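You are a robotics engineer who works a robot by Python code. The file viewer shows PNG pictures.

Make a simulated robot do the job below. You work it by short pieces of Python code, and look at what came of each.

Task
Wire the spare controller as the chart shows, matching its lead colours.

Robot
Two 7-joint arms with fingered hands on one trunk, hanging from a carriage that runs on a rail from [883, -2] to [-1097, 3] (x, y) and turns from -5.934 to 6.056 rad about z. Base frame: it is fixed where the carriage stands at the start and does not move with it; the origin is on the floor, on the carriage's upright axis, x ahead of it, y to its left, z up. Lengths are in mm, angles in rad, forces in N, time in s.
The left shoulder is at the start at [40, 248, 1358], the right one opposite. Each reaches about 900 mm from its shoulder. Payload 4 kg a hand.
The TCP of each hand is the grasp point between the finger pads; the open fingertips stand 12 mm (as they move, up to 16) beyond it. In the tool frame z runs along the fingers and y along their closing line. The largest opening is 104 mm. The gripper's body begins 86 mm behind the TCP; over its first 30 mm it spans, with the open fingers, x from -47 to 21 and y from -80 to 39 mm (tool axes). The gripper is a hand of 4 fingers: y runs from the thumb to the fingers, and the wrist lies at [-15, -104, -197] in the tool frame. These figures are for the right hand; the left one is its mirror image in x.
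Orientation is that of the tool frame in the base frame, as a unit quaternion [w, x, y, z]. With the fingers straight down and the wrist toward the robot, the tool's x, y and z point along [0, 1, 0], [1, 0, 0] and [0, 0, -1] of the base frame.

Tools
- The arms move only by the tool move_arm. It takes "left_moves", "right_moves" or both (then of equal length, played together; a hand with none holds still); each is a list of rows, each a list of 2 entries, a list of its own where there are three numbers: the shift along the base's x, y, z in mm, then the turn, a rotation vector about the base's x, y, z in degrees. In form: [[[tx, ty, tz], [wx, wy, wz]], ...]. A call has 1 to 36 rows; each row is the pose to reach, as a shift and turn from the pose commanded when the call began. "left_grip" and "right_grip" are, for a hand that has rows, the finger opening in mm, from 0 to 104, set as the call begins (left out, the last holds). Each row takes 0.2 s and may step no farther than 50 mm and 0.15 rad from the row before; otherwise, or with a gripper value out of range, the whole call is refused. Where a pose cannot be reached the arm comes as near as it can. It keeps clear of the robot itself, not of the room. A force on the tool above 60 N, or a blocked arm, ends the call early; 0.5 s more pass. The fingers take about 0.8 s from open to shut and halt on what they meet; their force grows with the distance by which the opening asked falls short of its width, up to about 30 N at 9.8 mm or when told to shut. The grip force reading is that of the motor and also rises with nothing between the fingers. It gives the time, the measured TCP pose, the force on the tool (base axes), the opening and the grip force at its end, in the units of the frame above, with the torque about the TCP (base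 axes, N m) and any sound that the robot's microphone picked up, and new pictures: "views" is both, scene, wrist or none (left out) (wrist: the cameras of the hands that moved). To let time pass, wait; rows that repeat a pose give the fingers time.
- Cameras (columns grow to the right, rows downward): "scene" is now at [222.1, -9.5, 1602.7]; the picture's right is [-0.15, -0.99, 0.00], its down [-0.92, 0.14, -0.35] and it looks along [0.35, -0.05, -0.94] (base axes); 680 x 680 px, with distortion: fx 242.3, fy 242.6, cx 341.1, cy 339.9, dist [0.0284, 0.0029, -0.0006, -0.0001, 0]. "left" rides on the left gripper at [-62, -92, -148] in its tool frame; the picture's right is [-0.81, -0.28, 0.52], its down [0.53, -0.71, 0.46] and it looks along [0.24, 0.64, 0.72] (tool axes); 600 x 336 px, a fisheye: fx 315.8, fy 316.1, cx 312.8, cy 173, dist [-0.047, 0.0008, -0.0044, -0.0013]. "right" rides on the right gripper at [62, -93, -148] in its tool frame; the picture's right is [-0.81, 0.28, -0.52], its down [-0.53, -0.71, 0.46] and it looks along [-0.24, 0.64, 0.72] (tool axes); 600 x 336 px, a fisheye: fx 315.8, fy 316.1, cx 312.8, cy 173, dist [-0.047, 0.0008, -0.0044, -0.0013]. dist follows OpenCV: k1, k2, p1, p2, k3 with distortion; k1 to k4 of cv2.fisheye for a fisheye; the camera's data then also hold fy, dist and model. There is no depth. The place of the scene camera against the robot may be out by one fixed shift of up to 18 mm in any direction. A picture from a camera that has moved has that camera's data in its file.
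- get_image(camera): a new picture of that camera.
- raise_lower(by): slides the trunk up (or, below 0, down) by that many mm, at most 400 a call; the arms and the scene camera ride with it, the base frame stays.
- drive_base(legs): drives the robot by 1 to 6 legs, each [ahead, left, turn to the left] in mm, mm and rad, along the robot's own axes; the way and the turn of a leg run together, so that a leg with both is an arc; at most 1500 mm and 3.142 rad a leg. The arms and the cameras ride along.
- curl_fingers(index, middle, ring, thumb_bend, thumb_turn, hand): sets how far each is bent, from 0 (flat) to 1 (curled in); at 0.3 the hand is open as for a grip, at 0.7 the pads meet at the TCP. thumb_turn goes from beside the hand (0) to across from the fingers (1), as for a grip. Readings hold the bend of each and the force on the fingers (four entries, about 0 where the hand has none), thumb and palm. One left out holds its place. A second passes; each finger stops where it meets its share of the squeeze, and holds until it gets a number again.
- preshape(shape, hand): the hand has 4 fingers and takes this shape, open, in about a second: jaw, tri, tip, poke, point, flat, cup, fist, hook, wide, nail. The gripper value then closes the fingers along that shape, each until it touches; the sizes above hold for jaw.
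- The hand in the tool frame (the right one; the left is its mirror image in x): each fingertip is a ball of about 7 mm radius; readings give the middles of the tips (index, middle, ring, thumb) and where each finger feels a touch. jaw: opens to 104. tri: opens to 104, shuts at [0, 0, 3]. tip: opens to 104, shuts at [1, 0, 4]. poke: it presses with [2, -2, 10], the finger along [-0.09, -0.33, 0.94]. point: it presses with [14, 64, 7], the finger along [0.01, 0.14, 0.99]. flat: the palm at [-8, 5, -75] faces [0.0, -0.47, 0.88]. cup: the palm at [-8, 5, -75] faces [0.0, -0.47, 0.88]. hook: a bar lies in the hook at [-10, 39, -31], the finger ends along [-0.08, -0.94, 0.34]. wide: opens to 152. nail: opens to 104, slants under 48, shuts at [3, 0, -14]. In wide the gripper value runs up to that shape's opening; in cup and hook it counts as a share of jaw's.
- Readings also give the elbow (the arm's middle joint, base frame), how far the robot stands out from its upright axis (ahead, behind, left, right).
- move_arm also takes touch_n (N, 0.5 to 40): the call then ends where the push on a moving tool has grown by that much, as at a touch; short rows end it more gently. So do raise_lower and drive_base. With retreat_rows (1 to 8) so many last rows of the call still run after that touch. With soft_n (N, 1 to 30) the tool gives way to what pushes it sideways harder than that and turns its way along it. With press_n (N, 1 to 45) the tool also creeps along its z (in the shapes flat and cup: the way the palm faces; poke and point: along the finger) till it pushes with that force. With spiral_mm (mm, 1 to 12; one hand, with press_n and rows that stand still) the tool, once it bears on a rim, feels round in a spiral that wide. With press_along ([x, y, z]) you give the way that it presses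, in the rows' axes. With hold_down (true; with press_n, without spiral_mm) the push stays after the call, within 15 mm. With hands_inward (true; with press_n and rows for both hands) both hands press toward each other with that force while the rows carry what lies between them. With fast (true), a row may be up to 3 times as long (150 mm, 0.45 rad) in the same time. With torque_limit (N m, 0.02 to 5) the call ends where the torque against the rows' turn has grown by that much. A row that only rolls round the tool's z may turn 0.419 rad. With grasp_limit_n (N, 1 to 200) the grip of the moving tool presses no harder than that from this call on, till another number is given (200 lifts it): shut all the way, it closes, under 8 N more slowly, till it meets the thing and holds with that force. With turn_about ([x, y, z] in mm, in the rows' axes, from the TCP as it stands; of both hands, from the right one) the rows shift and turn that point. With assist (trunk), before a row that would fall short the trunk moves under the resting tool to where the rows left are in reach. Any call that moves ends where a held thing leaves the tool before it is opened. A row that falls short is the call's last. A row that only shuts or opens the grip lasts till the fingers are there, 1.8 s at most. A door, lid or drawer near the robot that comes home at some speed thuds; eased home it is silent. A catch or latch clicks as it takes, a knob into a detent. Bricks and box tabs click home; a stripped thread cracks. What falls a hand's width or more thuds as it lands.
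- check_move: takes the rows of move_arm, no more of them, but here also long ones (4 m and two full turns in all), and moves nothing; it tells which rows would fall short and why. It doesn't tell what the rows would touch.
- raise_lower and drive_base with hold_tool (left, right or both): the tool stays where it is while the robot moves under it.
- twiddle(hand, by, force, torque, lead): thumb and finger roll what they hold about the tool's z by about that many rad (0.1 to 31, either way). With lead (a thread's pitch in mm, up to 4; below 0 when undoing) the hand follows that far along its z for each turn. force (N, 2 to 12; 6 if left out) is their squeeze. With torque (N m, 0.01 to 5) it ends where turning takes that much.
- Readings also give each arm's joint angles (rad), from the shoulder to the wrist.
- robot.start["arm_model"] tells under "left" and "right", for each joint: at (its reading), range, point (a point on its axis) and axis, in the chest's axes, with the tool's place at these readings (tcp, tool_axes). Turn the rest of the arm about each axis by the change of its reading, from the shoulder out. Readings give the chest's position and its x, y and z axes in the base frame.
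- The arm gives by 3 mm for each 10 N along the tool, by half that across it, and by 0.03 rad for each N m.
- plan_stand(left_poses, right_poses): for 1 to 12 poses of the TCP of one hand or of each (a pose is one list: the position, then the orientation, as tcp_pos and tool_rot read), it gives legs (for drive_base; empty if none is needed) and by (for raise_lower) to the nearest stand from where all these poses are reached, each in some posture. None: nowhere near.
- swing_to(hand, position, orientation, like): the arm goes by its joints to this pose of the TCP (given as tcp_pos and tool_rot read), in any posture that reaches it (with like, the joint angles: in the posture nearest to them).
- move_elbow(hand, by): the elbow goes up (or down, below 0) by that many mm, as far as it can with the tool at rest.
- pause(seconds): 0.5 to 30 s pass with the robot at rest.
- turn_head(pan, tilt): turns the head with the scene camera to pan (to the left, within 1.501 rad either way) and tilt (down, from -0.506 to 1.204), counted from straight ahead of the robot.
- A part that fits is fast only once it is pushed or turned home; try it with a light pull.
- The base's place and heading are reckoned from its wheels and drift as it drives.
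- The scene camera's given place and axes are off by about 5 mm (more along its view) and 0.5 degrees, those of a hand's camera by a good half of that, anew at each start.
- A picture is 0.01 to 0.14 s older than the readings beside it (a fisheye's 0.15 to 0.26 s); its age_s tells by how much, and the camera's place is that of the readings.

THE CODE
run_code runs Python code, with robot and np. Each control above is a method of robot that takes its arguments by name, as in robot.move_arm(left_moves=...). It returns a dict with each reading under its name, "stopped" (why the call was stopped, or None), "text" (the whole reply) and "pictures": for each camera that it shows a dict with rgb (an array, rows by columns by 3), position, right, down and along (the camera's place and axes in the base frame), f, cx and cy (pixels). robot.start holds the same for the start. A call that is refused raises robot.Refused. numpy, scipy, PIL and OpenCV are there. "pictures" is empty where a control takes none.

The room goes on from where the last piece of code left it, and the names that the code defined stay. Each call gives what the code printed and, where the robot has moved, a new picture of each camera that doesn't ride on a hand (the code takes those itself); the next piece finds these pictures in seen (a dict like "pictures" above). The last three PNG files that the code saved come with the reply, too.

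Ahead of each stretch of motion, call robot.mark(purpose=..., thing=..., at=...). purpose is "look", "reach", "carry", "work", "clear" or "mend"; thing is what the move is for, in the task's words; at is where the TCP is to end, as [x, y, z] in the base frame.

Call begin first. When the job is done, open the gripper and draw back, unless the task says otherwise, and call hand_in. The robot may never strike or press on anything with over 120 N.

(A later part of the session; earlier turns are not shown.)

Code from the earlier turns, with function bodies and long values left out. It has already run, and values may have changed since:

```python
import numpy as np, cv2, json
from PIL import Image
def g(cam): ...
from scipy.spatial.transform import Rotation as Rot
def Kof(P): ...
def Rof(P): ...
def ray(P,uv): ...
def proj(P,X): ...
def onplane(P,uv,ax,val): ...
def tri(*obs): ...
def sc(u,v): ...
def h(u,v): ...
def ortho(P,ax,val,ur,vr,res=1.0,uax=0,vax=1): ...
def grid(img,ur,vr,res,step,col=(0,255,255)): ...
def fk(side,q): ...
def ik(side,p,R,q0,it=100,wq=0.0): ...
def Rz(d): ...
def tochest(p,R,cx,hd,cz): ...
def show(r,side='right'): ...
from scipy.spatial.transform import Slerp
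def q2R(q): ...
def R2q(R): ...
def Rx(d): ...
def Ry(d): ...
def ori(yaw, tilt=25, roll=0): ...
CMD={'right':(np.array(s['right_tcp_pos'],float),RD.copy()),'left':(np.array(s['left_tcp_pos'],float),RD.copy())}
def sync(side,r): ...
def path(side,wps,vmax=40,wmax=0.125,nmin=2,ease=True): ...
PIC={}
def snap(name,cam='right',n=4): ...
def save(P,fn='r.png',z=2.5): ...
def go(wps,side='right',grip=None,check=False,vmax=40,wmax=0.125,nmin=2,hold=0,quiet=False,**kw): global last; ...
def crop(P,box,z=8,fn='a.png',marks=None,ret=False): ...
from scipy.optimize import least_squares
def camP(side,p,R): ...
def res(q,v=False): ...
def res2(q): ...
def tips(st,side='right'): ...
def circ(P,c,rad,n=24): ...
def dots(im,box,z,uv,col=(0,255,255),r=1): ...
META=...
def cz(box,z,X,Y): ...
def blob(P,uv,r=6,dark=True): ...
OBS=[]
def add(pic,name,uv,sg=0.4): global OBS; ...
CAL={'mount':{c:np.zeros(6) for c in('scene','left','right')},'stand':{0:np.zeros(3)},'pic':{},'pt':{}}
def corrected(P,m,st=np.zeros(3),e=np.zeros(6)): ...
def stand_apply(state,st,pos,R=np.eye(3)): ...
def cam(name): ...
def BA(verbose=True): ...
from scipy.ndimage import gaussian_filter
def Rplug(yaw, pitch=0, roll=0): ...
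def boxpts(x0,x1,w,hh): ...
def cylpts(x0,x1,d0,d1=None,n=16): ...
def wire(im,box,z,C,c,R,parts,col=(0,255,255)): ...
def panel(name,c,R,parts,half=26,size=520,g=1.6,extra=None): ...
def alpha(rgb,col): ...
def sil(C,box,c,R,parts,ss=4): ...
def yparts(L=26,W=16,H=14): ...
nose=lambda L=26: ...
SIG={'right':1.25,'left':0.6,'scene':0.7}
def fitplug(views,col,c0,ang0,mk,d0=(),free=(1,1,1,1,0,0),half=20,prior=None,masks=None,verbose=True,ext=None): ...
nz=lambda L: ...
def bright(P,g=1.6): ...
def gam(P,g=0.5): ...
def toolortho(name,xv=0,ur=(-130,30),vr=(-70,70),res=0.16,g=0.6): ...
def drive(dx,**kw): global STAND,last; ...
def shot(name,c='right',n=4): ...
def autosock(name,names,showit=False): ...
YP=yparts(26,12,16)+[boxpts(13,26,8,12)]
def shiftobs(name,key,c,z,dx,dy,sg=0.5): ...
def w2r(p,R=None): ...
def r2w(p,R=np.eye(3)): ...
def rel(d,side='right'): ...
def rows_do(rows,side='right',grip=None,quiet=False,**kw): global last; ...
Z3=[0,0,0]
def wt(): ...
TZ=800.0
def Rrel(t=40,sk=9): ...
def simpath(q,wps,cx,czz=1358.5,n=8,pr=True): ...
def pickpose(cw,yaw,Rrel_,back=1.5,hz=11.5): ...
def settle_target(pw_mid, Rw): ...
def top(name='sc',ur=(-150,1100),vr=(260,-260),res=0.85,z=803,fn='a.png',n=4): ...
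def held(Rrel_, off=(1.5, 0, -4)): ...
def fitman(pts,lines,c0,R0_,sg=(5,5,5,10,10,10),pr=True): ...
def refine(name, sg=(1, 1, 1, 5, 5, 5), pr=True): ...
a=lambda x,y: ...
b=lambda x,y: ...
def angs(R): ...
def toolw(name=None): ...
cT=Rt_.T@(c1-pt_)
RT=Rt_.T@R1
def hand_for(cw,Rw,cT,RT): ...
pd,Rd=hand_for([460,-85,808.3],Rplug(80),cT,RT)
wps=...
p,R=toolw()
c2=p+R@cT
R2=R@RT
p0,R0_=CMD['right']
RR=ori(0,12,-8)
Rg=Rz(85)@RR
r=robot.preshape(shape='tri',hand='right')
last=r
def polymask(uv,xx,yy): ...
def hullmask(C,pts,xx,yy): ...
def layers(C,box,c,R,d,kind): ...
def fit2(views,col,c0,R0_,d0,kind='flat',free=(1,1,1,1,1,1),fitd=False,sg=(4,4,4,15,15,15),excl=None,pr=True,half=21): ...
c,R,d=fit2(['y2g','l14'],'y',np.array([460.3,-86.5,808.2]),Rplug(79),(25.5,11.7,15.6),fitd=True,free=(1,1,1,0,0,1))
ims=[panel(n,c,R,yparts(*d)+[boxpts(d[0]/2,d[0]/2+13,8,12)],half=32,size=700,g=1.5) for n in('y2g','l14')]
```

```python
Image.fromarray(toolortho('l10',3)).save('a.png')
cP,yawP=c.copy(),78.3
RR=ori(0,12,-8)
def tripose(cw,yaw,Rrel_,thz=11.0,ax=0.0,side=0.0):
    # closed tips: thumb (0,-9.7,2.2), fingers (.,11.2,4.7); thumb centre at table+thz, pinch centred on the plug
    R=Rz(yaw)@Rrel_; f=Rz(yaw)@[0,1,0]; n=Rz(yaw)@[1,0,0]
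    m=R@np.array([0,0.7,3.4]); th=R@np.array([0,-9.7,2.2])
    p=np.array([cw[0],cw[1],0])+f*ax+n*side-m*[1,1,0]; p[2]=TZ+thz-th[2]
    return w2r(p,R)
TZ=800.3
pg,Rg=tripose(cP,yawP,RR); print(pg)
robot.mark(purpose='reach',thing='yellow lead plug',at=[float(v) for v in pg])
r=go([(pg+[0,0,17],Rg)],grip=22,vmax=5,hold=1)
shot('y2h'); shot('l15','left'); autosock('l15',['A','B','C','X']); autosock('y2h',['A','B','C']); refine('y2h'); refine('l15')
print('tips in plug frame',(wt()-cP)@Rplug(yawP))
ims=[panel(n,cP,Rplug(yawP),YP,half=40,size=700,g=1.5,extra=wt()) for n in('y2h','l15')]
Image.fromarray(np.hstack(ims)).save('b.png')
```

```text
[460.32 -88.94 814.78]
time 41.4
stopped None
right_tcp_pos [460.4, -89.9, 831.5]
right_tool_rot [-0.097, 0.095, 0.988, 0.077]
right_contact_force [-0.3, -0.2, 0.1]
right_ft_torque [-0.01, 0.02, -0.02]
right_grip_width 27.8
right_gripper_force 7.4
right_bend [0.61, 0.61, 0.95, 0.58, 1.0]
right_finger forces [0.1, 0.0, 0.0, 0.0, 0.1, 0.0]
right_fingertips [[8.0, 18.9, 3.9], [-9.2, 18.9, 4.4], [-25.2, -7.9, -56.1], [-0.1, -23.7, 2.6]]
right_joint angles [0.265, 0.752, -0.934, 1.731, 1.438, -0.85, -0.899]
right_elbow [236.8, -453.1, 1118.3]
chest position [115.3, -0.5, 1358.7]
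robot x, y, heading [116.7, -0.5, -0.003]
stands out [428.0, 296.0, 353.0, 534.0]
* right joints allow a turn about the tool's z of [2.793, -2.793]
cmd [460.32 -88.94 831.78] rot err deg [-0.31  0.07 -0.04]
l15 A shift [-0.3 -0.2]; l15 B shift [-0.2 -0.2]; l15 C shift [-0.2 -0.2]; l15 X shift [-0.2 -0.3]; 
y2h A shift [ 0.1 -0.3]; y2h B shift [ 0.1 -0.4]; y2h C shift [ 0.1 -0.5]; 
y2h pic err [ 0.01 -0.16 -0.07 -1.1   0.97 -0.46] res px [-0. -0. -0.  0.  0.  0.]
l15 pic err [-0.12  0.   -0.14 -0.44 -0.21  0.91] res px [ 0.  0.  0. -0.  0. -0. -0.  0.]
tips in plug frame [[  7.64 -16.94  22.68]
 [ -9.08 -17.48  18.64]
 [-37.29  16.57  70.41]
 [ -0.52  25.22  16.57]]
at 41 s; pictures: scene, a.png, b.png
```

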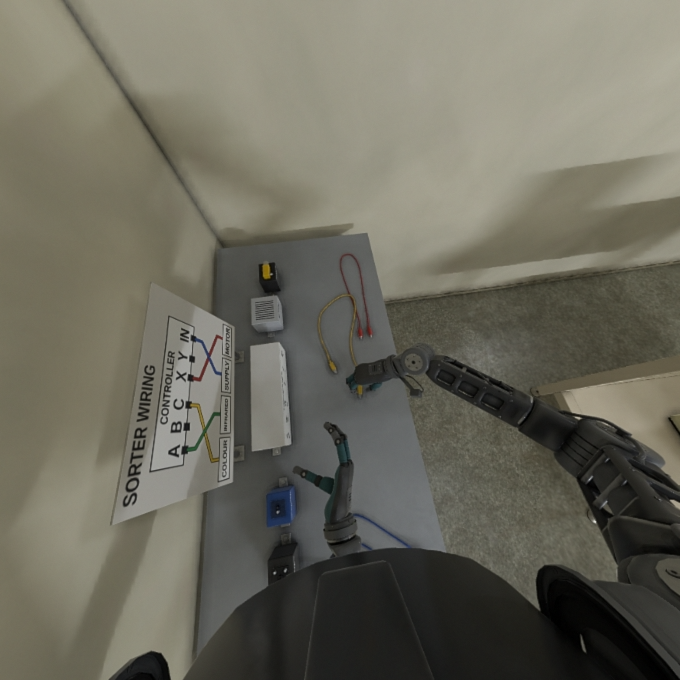

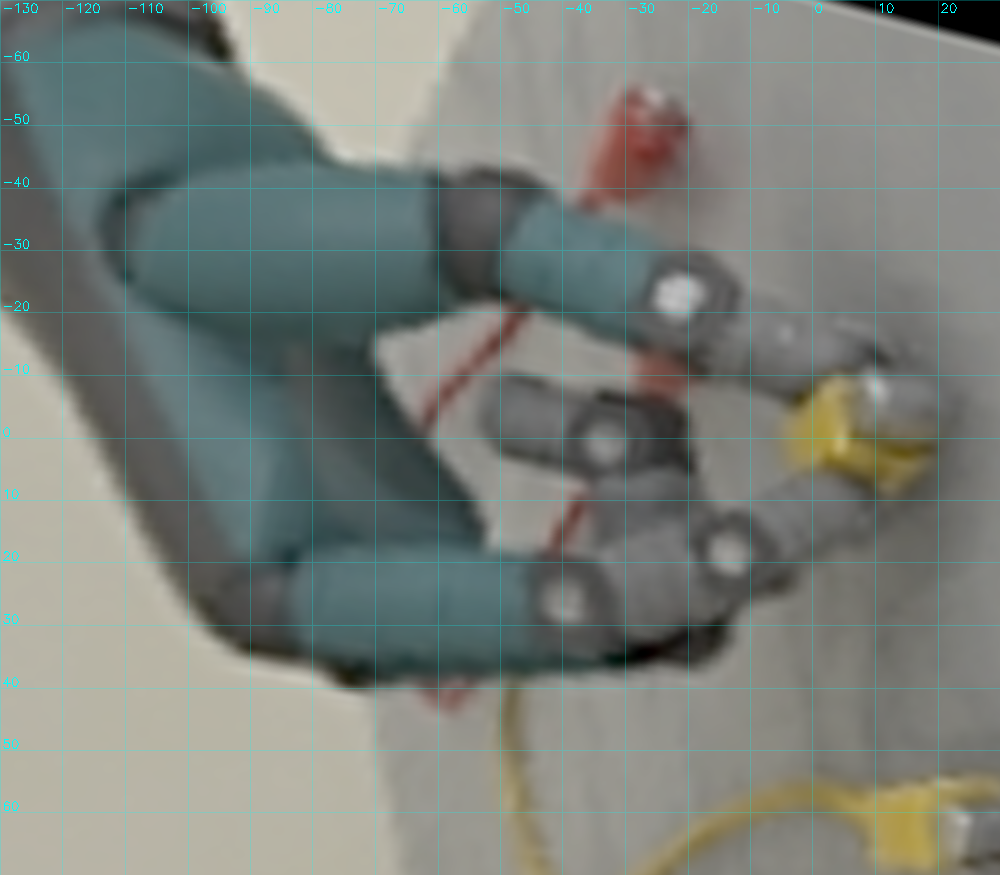

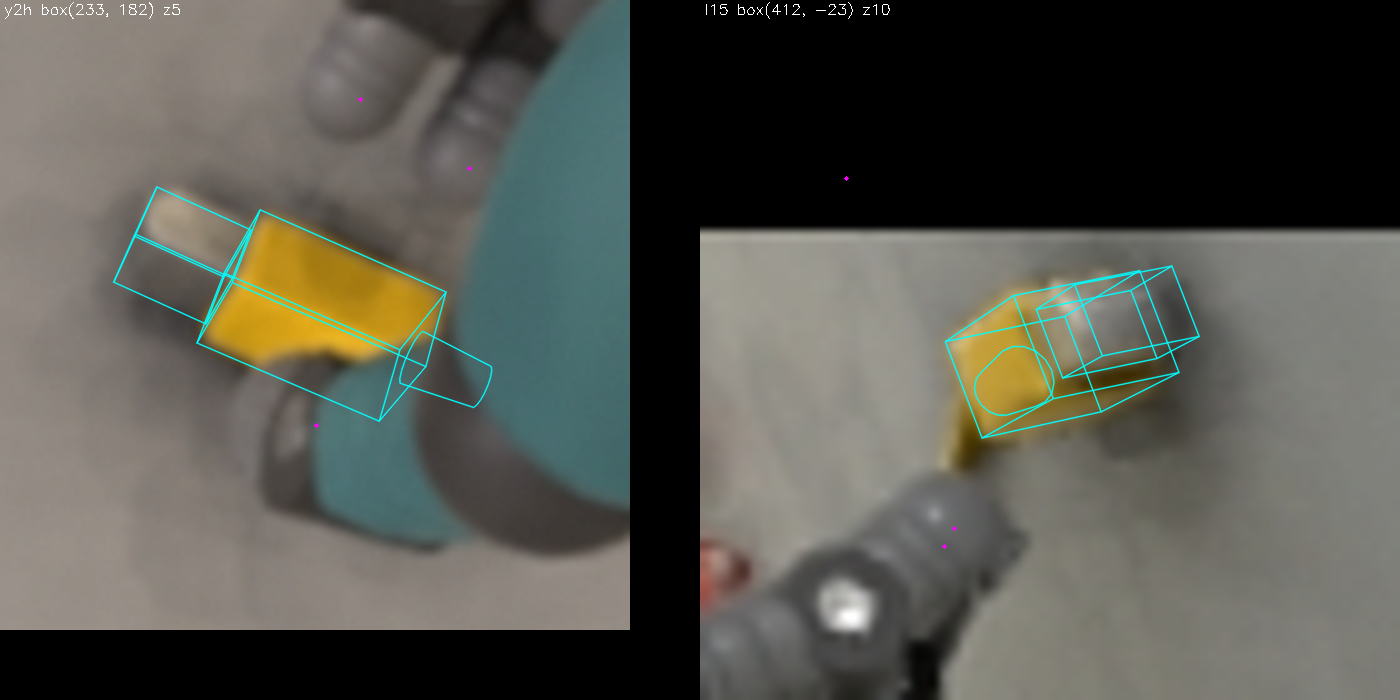

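```python
RR=ori(0,12,-6.5)
pg,Rg=tripose(cP,yawP,RR,thz=12.0,ax=-1.2,side=0.7)
r=go([(pg,Rg)],vmax=5,touch_n=2.0)
print('tips in plug frame',(wt()-[cP[0],cP[1],TZ])@Rplug(yawP))
```

```text
time 42.6
stopped None
right_tcp_pos [461.8, -90.7, 815.0]
right_tool_rot [-0.098, 0.098, 0.988, 0.067]
right_contact_force [0.8, -0.3, -0.5]
right_ft_torque [0.03, -0.03, 0.01]
right_grip_width 19.6
right_gripper_force 0.1
right_bend [0.61, 0.62, 0.95, 0.63, 1.0]
right_finger forces [0.1, 0.0, 0.1, 0.0, 0.1, 0.0]
right_fingertips [[8.8, 17.6, 3.8], [-8.1, 18.1, 3.2], [-25.2, -6.1, -55.0], [0.3, -18.7, 2.5]]
right_joint angles [0.269, 0.726, -0.946, 1.682, 1.421, -0.845, -0.909]
right_elbow [244.9, -447.3, 1111.4]
chest position [115.2, -0.5, 1358.7]
robot x, y, heading [116.7, -0.5, -0.003]
stands out [429.0, 296.0, 353.0, 527.0]
* right joints allow a turn about the tool's z of [2.618, -2.618]
cmd [461.65 -88.42 815.54] rot err deg [ 0.    0.01 -0.26]
tips in plug frame [[  6.8  -15.17  14.82]
 [ -9.86 -15.92  11.96]
 [-38.56  14.3   62.25]
 [ -1.62  20.88  10.22]]
at 43 s; pictures: scene
```

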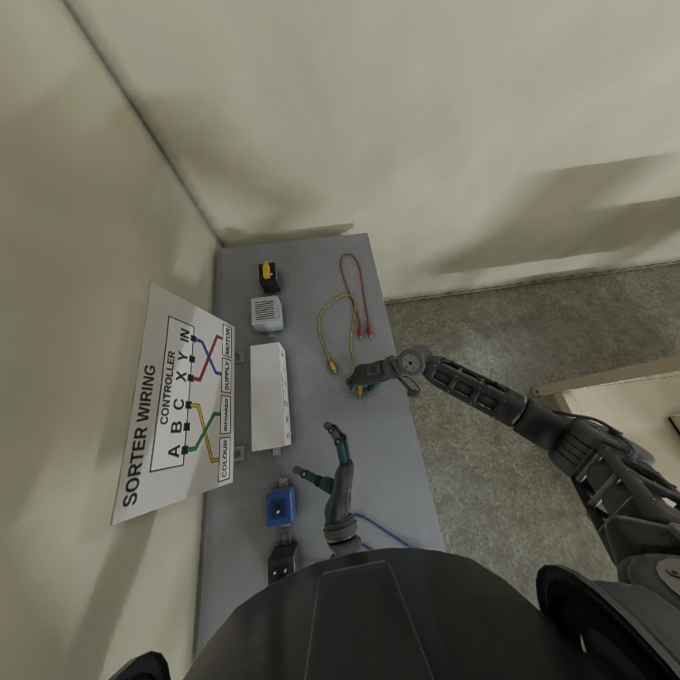

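```python
r=rows_do([([0,1.0,-0.8],Z3),([0,1.5,-1.6],Z3)],touch_n=1.5,quiet=True); print(r['stopped'],r['right_finger forces'],r.get('right_touch'))
print('tips in plug frame',(wt()-[cP[0],cP[1],TZ])@Rplug(yawP))
r=rows_do([(Z3,Z3)],grip=0)
print('tips in plug frame',(wt()-[cP[0],cP[1],TZ])@Rplug(yawP))
shot('y2i'); shot('l16','left'); autosock('l16',['A','B','C','X']); autosock('y2i',['A','B','C']); refine('y2i'); refine('l16')
ims=[panel(n,cP,Rplug(yawP),YP,half=40,size=700,g=1.5,extra=wt()) for n in('y2i','l16')]
Image.fromarray(np.hstack(ims)).save('b.png')
```

```text
stopped in row 2 (right hand): the force on the tool changed by as much as was asked; the commanded pose now lies on the row's line, as far along as the tool got [0.0, 0.0, 0.0, 0.1, 0.0, 0.0] None
tips in plug frame [[  8.39 -17.39  14.92]
 [ -8.27 -18.14  12.06]
 [-36.97  12.08  62.35]
 [ -0.03  18.66  10.32]]
time 44.9
stopped None
right_tcp_pos [460.7, -88.3, 815.0]
right_tool_rot [-0.098, 0.098, 0.988, 0.067]
right_contact_force [0.4, -0.6, 0.3]
right_ft_torque [0.03, 0.02, 0.01]
right_grip_width 7.3
right_gripper_force 30.1
right_bend [0.66, 0.69, 0.97, 0.67, 1.0]
right_finger forces [14.3, 12.0, 0.0, 0.0, 26.3, 0.0]
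right_fingertips [[4.9, 10.6, 3.7], [-10.0, 8.7, 3.8], [-25.8, -7.5, -59.3], [0.1, -10.8, 2.6]]
right_joint angles [0.271, 0.723, -0.946, 1.681, 1.419, -0.845, -0.908]
right_elbow [241.8, -445.0, 1112.8]
chest position [115.2, -0.5, 1358.7]
robot x, y, heading [116.7, -0.5, -0.003]
stands out [430.0, 296.0, 353.0, 527.0]
* left_mean force [0.02, -0.09, -0.21]
* right_mean force [-0.08, 0.05, 0.2]
* right_touch [[4.9, 7.6, 3.6], [-9.6, 4.9, 2.6], None, [0.2, -7.0, 2.7]]
* right joints allow a turn about the tool's z of [2.618, -2.618]
tips in plug frame [[  4.56 -10.4   13.32]
 [ -9.98  -8.81   9.92]
 [-38.47  14.03  66.14]
 [ -0.26  10.89  10.97]]
l16 A shift [-0.3 -0.2]; l16 B shift [-0.2 -0.2]; l16 C shift [-0.2 -0.2]; l16 X shift [-0.1 -0.3]; 
y2i A shift [ 0.5 -0.2]; y2i B shift [ 0.6 -0.2]; y2i C shift [ 0.6 -0.3]; 
y2i pic err [-0.12  0.   -0.12 -1.    1.05  0.72] res px [ 0. -0. -0.  0. -0.  0.]
l16 pic err [-0.11  0.   -0.13 -0.39 -0.19  0.87] res px [ 0.  0. -0. -0.  0. -0. -0.  0.]
at 45 s; pictures: scene, b.png
```

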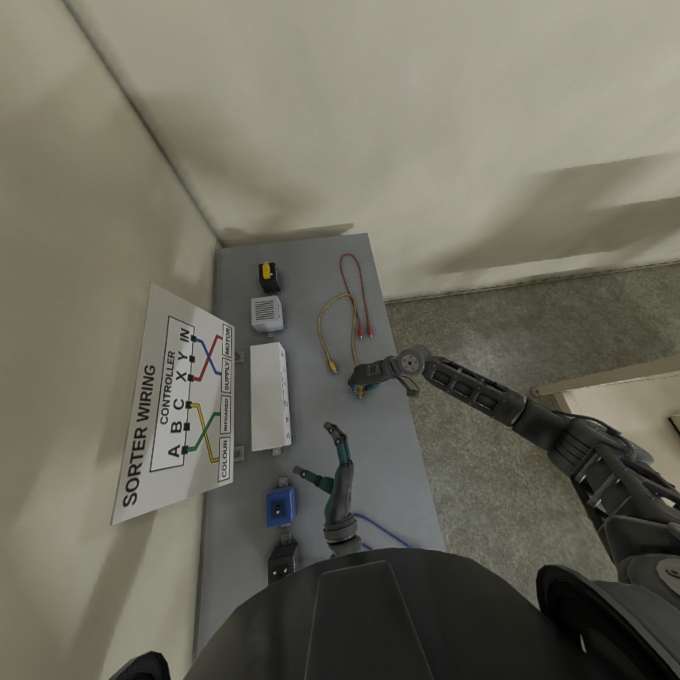

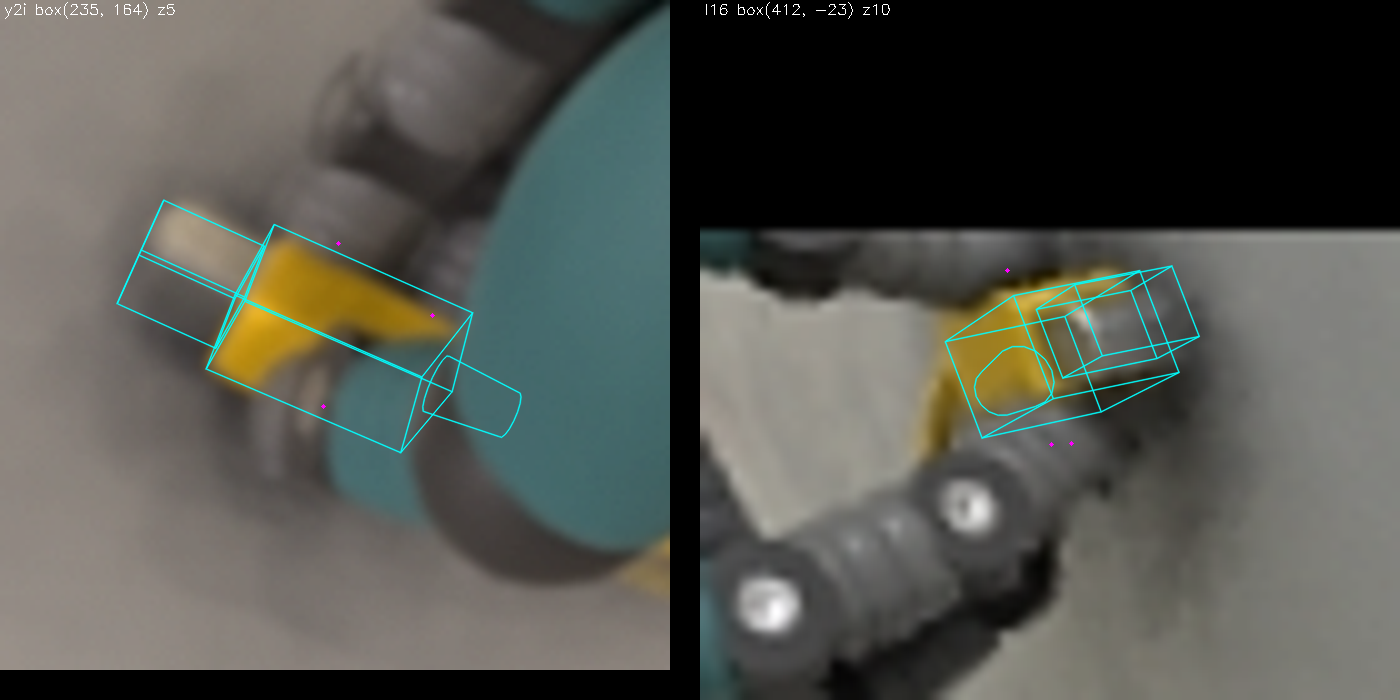

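```python
robot.mark(purpose='carry',thing='yellow lead plug to the COLOUR sensor',at=[52,120,838])
Rins=Ry(90)@RR; p0,R0_=CMD['right']
Rm=Slerp([0,1],Rot.from_matrix([R0_,Rins]))(0.12).as_matrix()
wps=[(p0+[-3,0,22],R0_),(p0+[-15,5,48],Rm),([410,-45,875],Rins)]
c_=go(wps,check=True)
def look(tag,socks_r=(),socks_l=(),n=4):
    shot(tag+'r','right',n); shot(tag+'l','left',n)
    for nm,sk in((tag+'r',socks_r),(tag+'l',socks_l)):
        if sk: autosock(nm,sk); refine(nm)
if 'every row' in c_['text']:
    r=go(wps,hold=1)
    look('a1',['A','B','C','X'],['A','B','C','X'])
    save(PIC['a1r'],'r.png',2)
    def nominal(Rrel_,off=(0,0,-3.5)):
        p,R=toolw(); Rp=R@Rrel_.T@Rplug(0); return p+R@np.array([0,0,3.2])+Rp@np.array(off,float),Rp
    cH,RH=nominal(RR)
    ims=[panel(n,cH,RH,YP,half=36,size=700,g=1.5,extra=wt()) for n in('a1r','a1l')]
    Image.fromarray(np.hstack(ims)).save('b.png')
```

```text
17 rows: every row is in reach
right fingertips at the last pose, as now bent (base frame): [[410.0, -36.0, 865.0], [406.0, -52.0, 866.0], [465.0, -83.0, 888.0], [406.0, -44.0, 887.0]]
time 49.2
stopped None
right_tcp_pos [410.6, -46.5, 876.0]
right_tool_rot [-0.523, 0.574, 0.475, -0.414]
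right_contact_force [-1.2, -0.2, 0.3]
right_ft_torque [-0.01, 0.03, 0.0]
right_grip_width 4.6
right_gripper_force 30.0
right_bend [0.7, 0.69, 1.0, 0.67, 1.0]
right_finger forces [14.5, 13.5, 0.0, 0.0, 27.9, 0.0]
right_fingertips [[4.6, 8.2, 3.8], [-10.0, 8.7, 3.8], [-25.0, -4.3, -64.8], [-1.5, -10.1, 1.6]]
right_joint angles [0.531, 0.312, -1.005, 1.272, 1.302, -1.829, 0.983]
right_elbow [330.4, -320.5, 1095.1]
chest position [115.2, -0.6, 1358.7]
robot x, y, heading [116.7, -0.5, -0.003]
stands out [537.0, 296.0, 353.0, 406.0]
* right_touch [[4.8, 4.3, 3.9], [-9.7, 4.0, 2.8], None, [-1.6, -9.1, 1.8]]
* right joints allow a turn about the tool's z of [1.047, -1.92]
cmd [410. -45. 875.] rot err deg [-0.1   0.05  0.04]
a1r A shift [ 0.2 -0.9]; a1r B shift [ 0.4 -0.9]; a1r C shift [ 0.5 -0.8]; a1r X shift [1.2 5.4]; 
a1r pic err [ 1.4  -1.52  2.27  1.59 -2.44  2.85] res px [-0.1 -0.2  0.1  0.2  0.2  0.7 -0.2 -4.5]
a1l A shift [-0.1 -0.6]; a1l B shift [-0.1 -0.5]; a1l C shift [-0.1 -0.5]; a1l X shift [-0.1 -0.5]; 
a1l pic err [-0.05  0.11 -0.01  0.28 -0.1   1.31] res px [ 0.  0.  0.  0.  0. -0. -0.  0.]
at 49 s; pictures: scene, r.png, b.png
```

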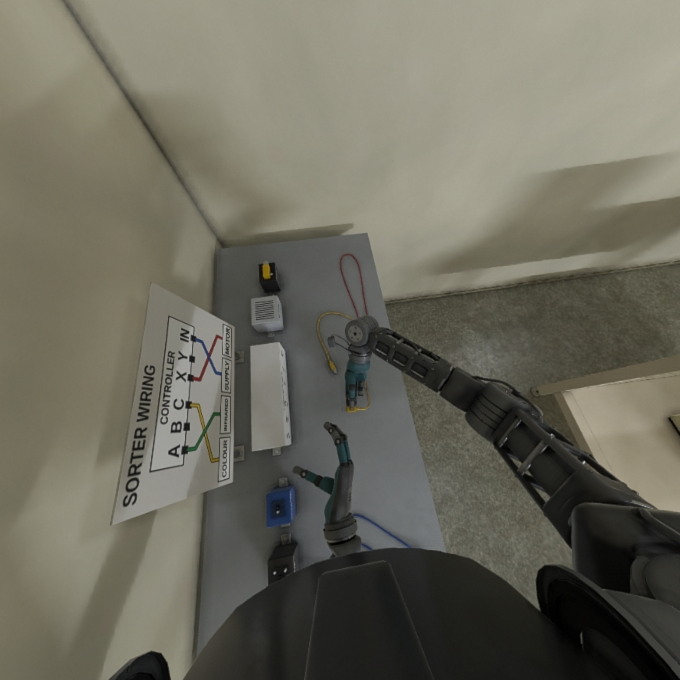

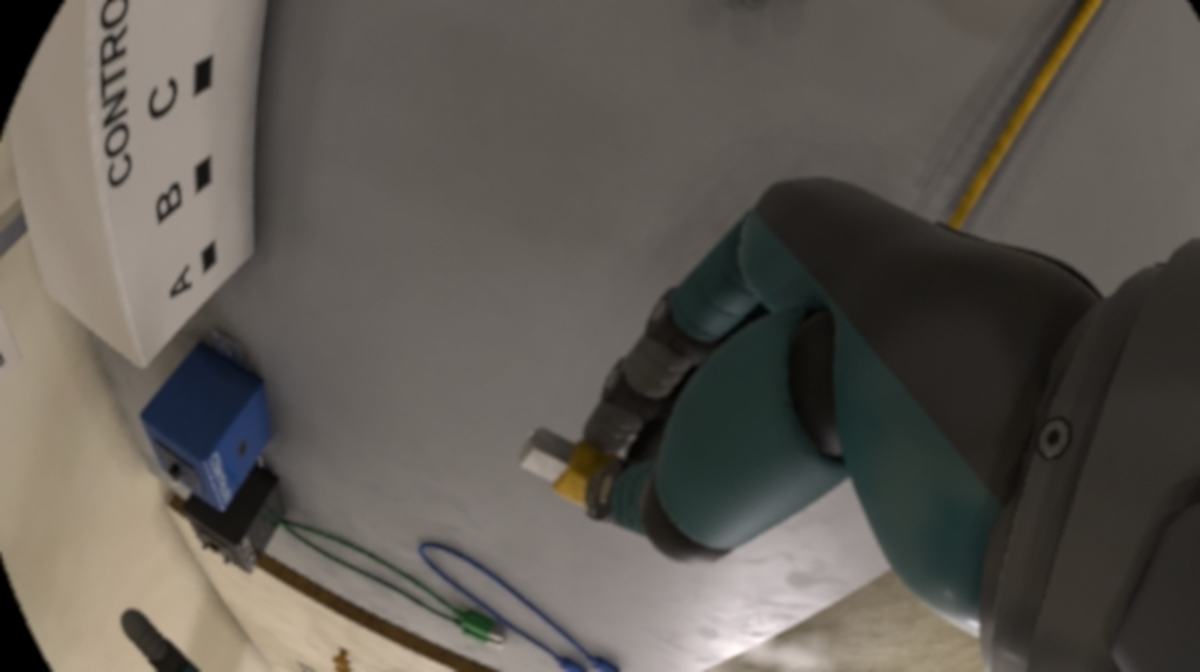

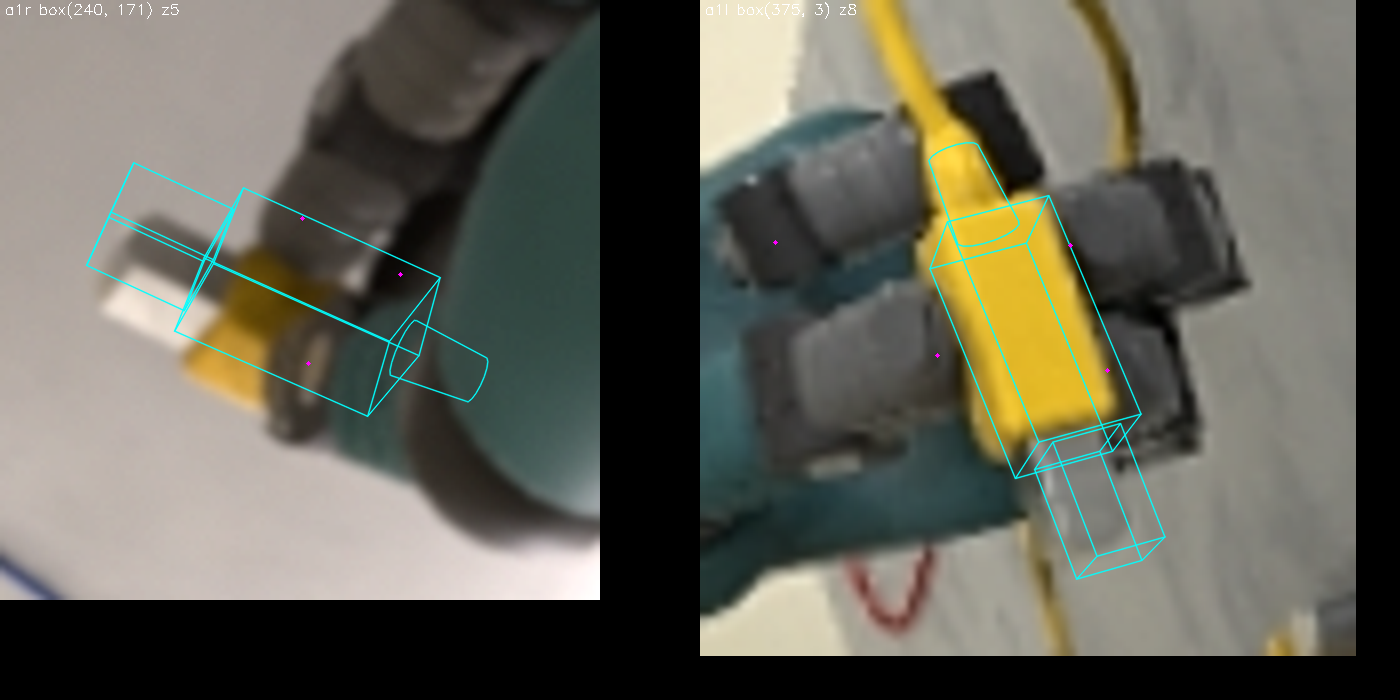

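```python
OBS=[o for o in OBS if not(o[0]=='a1r' and o[1]=='X')]; autosock('a1r',['INF']); refine('a1r')
a=lambda x,y:cz((240,171),5,x,y); b=lambda x,y:cz((375,3),8,x-700,y)
l_,w_,h_=12.65,5.65,7.75
pts=[('a1r',(l_,-w_,h_),a(250,249)),('a1r',(l_,w_,h_),a(224,306)),('a1r',(l_,w_,-h_),a(182,373)),('a1l',(l_,w_,-h_),b(1010,434)),('a1l',(l_,-w_,-h_),b(1119,411)),('a1l',(l_,w_,h_),b(988,464)),('a1l',(-l_,w_,-h_),b(940,222)),('a1l',(-l_,-w_,-h_),b(1040,199)),('a1l',(-l_,w_,h_),b(917,258))]
c1,R1=fitman(pts,[('a1r',(l_,w_,-h_),(-l_,w_,-h_),a(262,413))],cH,RH,sg=(5,5,5,30,30,30))
print(c1,angs(R1),'tips in plug frame',(wt()-c1)@R1)
YP=yparts(25.3,11.3,15.5)+[boxpts(12.65,25.7,7.7,11.7)]
ims=[panel(n,c1,R1,P_,half=30,size=600,g=2 if n=='a1r' else 1.3,extra=wt()) for P_ in(YP,None) for n in('a1r','a1l')]
Image.fromarray(np.vstack([np.hstack(ims[:2]),np.hstack(ims[2:])])).save('b.png')
box=(240,175,340,275)
Image.fromarray(np.hstack([crop(bright(PIC[n],2),box,6,ret=True) for n in('y2h','y2i','a1r')])).save('a.png')
```

```text
a1r INF shift [0.6 0.7]; 
a1r pic err [-0.32 -0.06  0.33  1.06  0.15  0.95] res px [ 0.   0.1 -0.   0.1 -0.  -0.1  0.  -0.1]
shift in plug axes [-0.45  2.95 -4.42] rot [ 1.12 -4.05  2.33] res [-1.1 -4.3 -0.2  2.7 -2.2  0.1  0.7  0.8 -1.5  0.7  0.6 -0.2 -1.5 -2.2 -1.6 -2.  -0.1 -1.9  1.2]
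[400.18 -45.76 878.6 ] [-4.   2.2 -1.2] tips in plug frame [[  5.27 -11.08   9.07]
 [ -9.21 -11.39   7.14]
 [-32.84  11.07  70.68]
 [ -0.49   7.43   7.95]]
at 49 s; pictures: b.png, a.png
```

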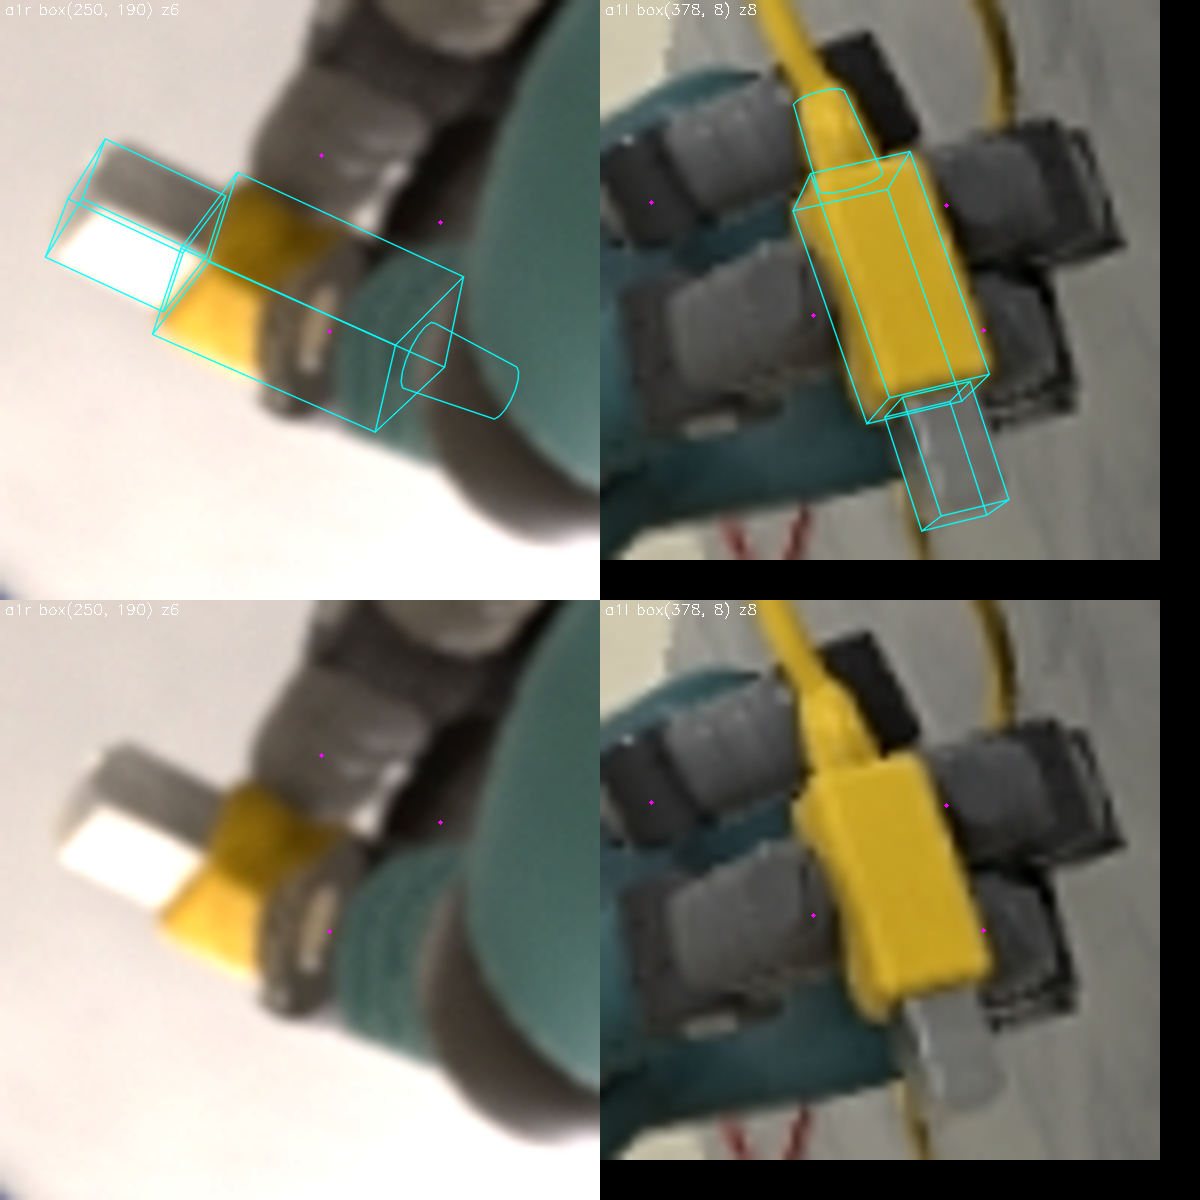

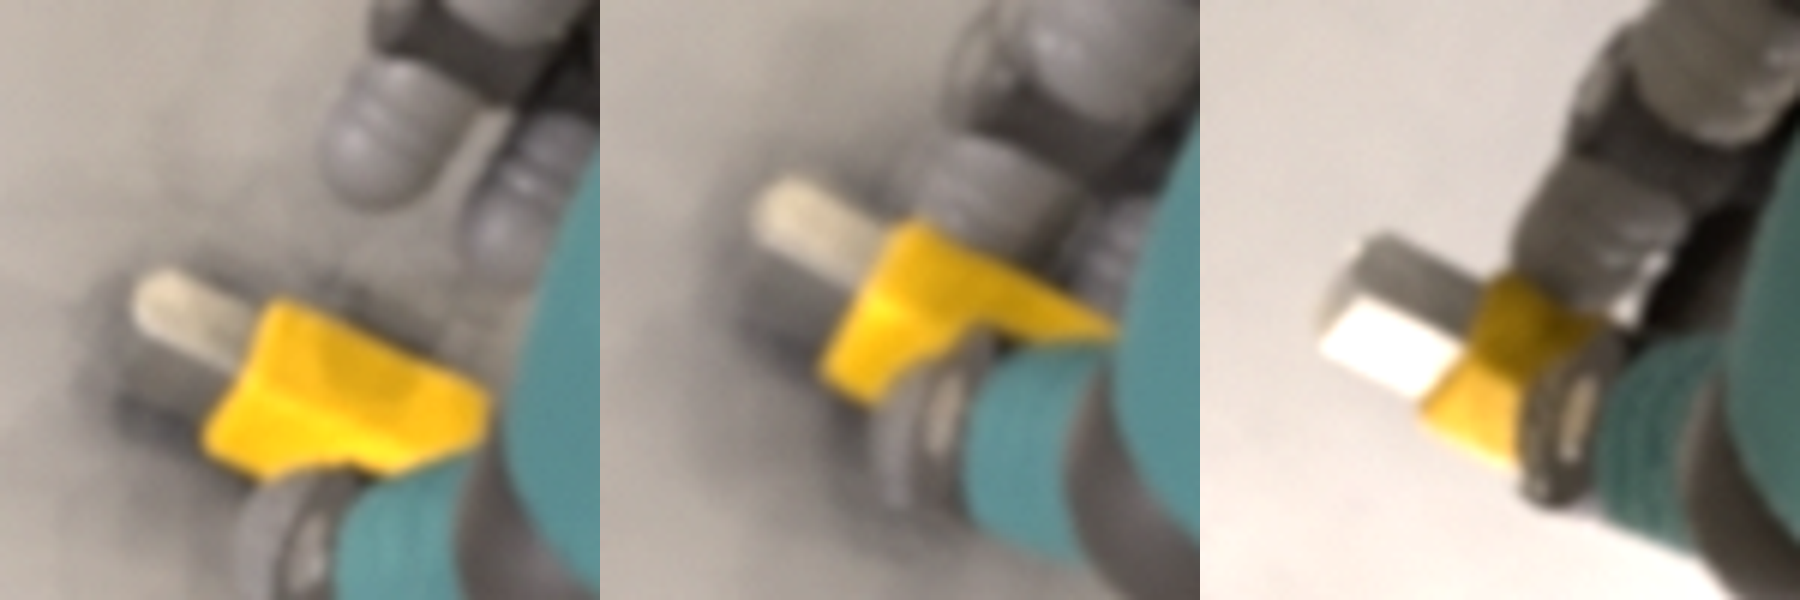

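```python
r=drive(-350)
look('a2')
save(PIC['a2r'],'r.png',2); save(PIC['a2l'],'l.png',2)
box=(240,175,340,275)
Image.fromarray(np.hstack([crop(bright(PIC[n],2),box,6,ret=True) for n in('a1r','a2r')])).save('a.png')
```

```text
time 51.8
stopped None
right_tcp_pos [64.4, -45.9, 876.3]
right_tool_rot [-0.524, 0.574, 0.474, -0.413]
right_contact_force [0.3, 0.7, -0.3]
right_ft_torque [0.01, 0.02, 0.0]
right_grip_width 3.5
right_gripper_force 29.9
right_bend [0.7, 0.69, 1.0, 0.67, 1.0]
right_finger forces [9.8, 16.1, 0.0, 0.0, 25.6, 0.0]
right_fingertips [[6.7, 7.2, 4.6], [-10.0, 8.7, 3.8], [-25.0, -4.3, -64.8], [-3.9, -10.4, 2.0]]
right_joint angles [0.529, 0.312, -1.005, 1.274, 1.3, -1.829, 0.983]
right_elbow [-15.9, -323.8, 1095.5]
chest position [-230.1, -0.9, 1359.0]
robot x, y, heading [-230.8, -0.3, 0.0]
stands out [536.0, 296.0, 353.0, 406.0]
* right_touch [[6.8, 3.2, 3.9], [-9.8, 5.0, 3.5], None, [-3.0, -9.4, 2.0]]
at 52 s; pictures: scene, r.png, l.png, a.png
```

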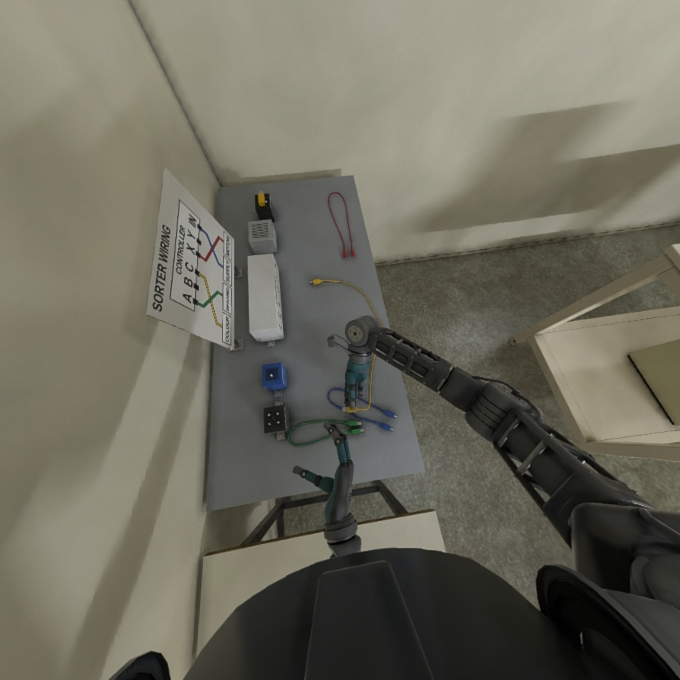

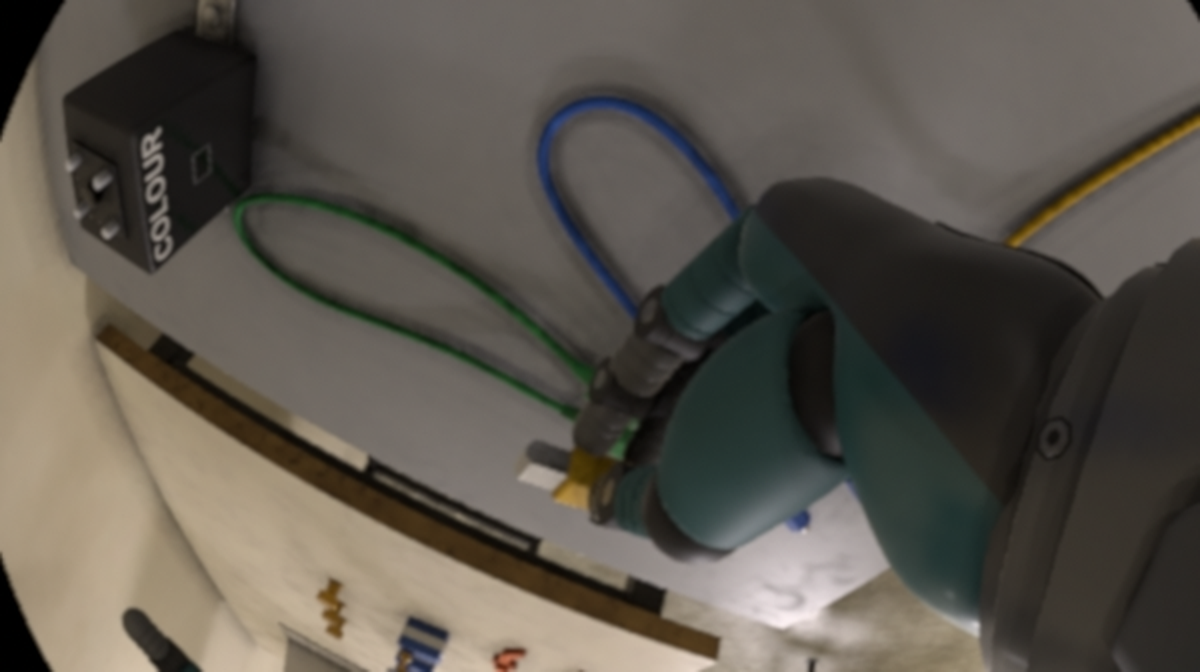

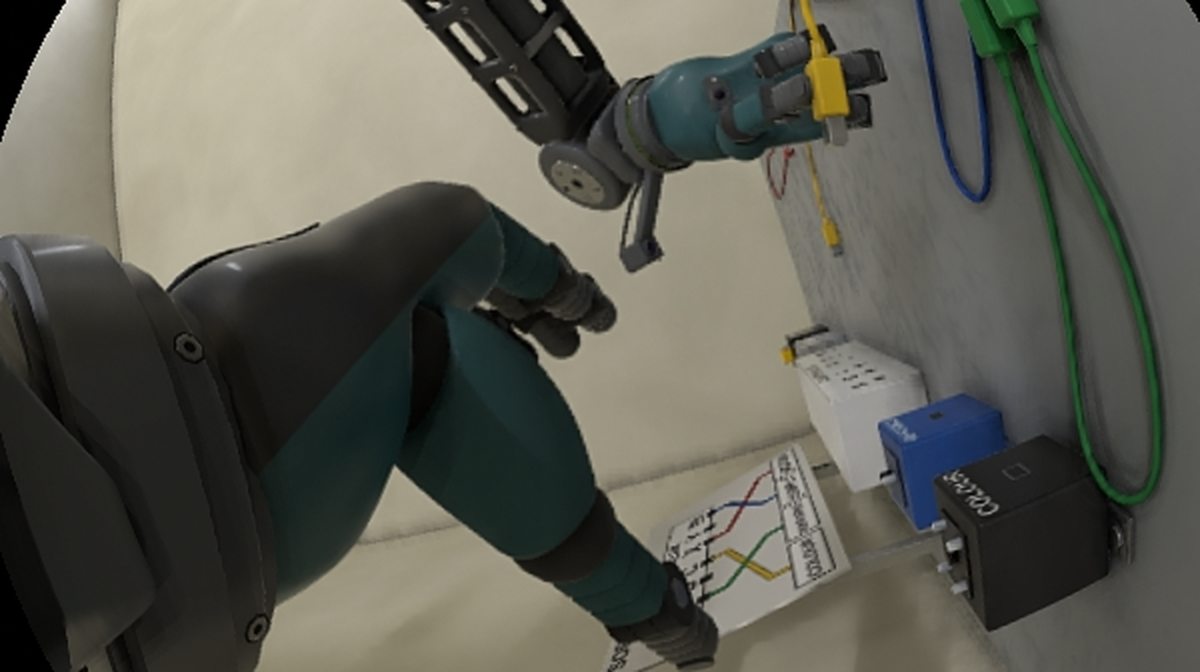

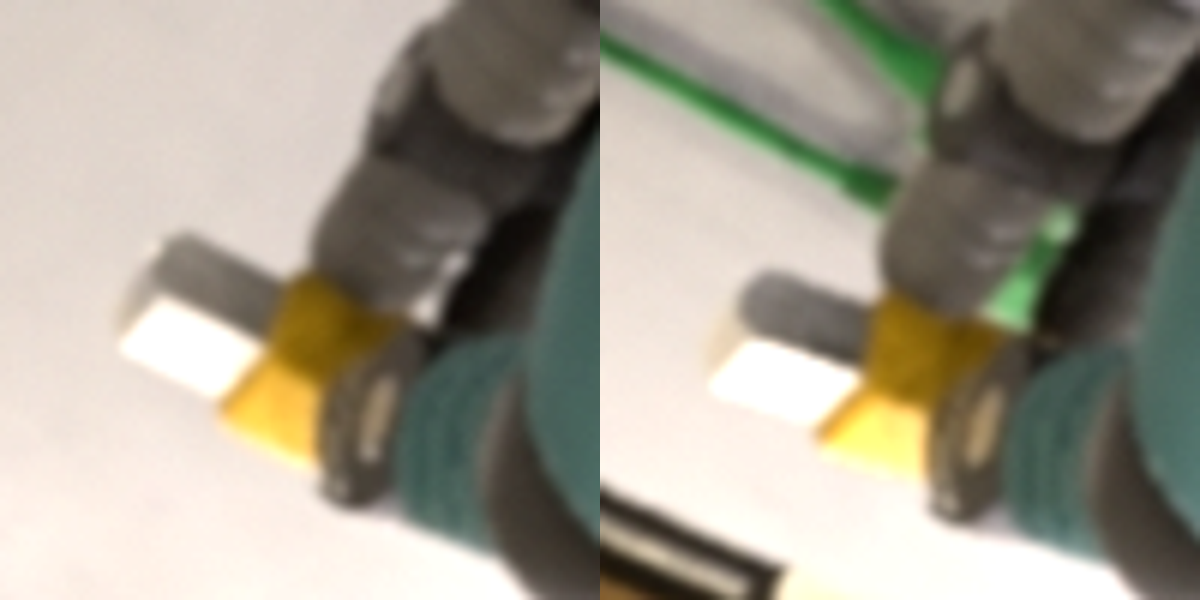

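```python
Cr,Cl=cam('a2r'),cam('a2l')
g0=tri((Cr,(100.5,81.5)),(Cl,(507.5,235)))
print(g0); g0=g0[0]
ims=[panel(n,g0,np.eye(3),None,half=16,size=560,g=4) for n in('a2r','a2l')]
cH,RH=c1+[last['right_tcp_pos'][0]-410.6,0,0],R1
ims+=[panel(n,cH,RH,None,half=30,size=560,g=2 if n=='a2r' else 1.3,extra=wt()) for n in('a2r','a2l')]
Image.fromarray(np.vstack([np.hstack(ims[:2]),np.hstack(ims[2:])])).save('b.png')
box=(410,160,510,230); crop(bright(PIC['a2l']),box,12,'a.png',marks=proj(Cl,[CAL['pt'][k] for k in('A','B','C','INF')]))
```

```text
(array([ 61.71, 144.39, 837.31]), [0.4, 0.4])
at 52 s; pictures: b.png, a.png
```

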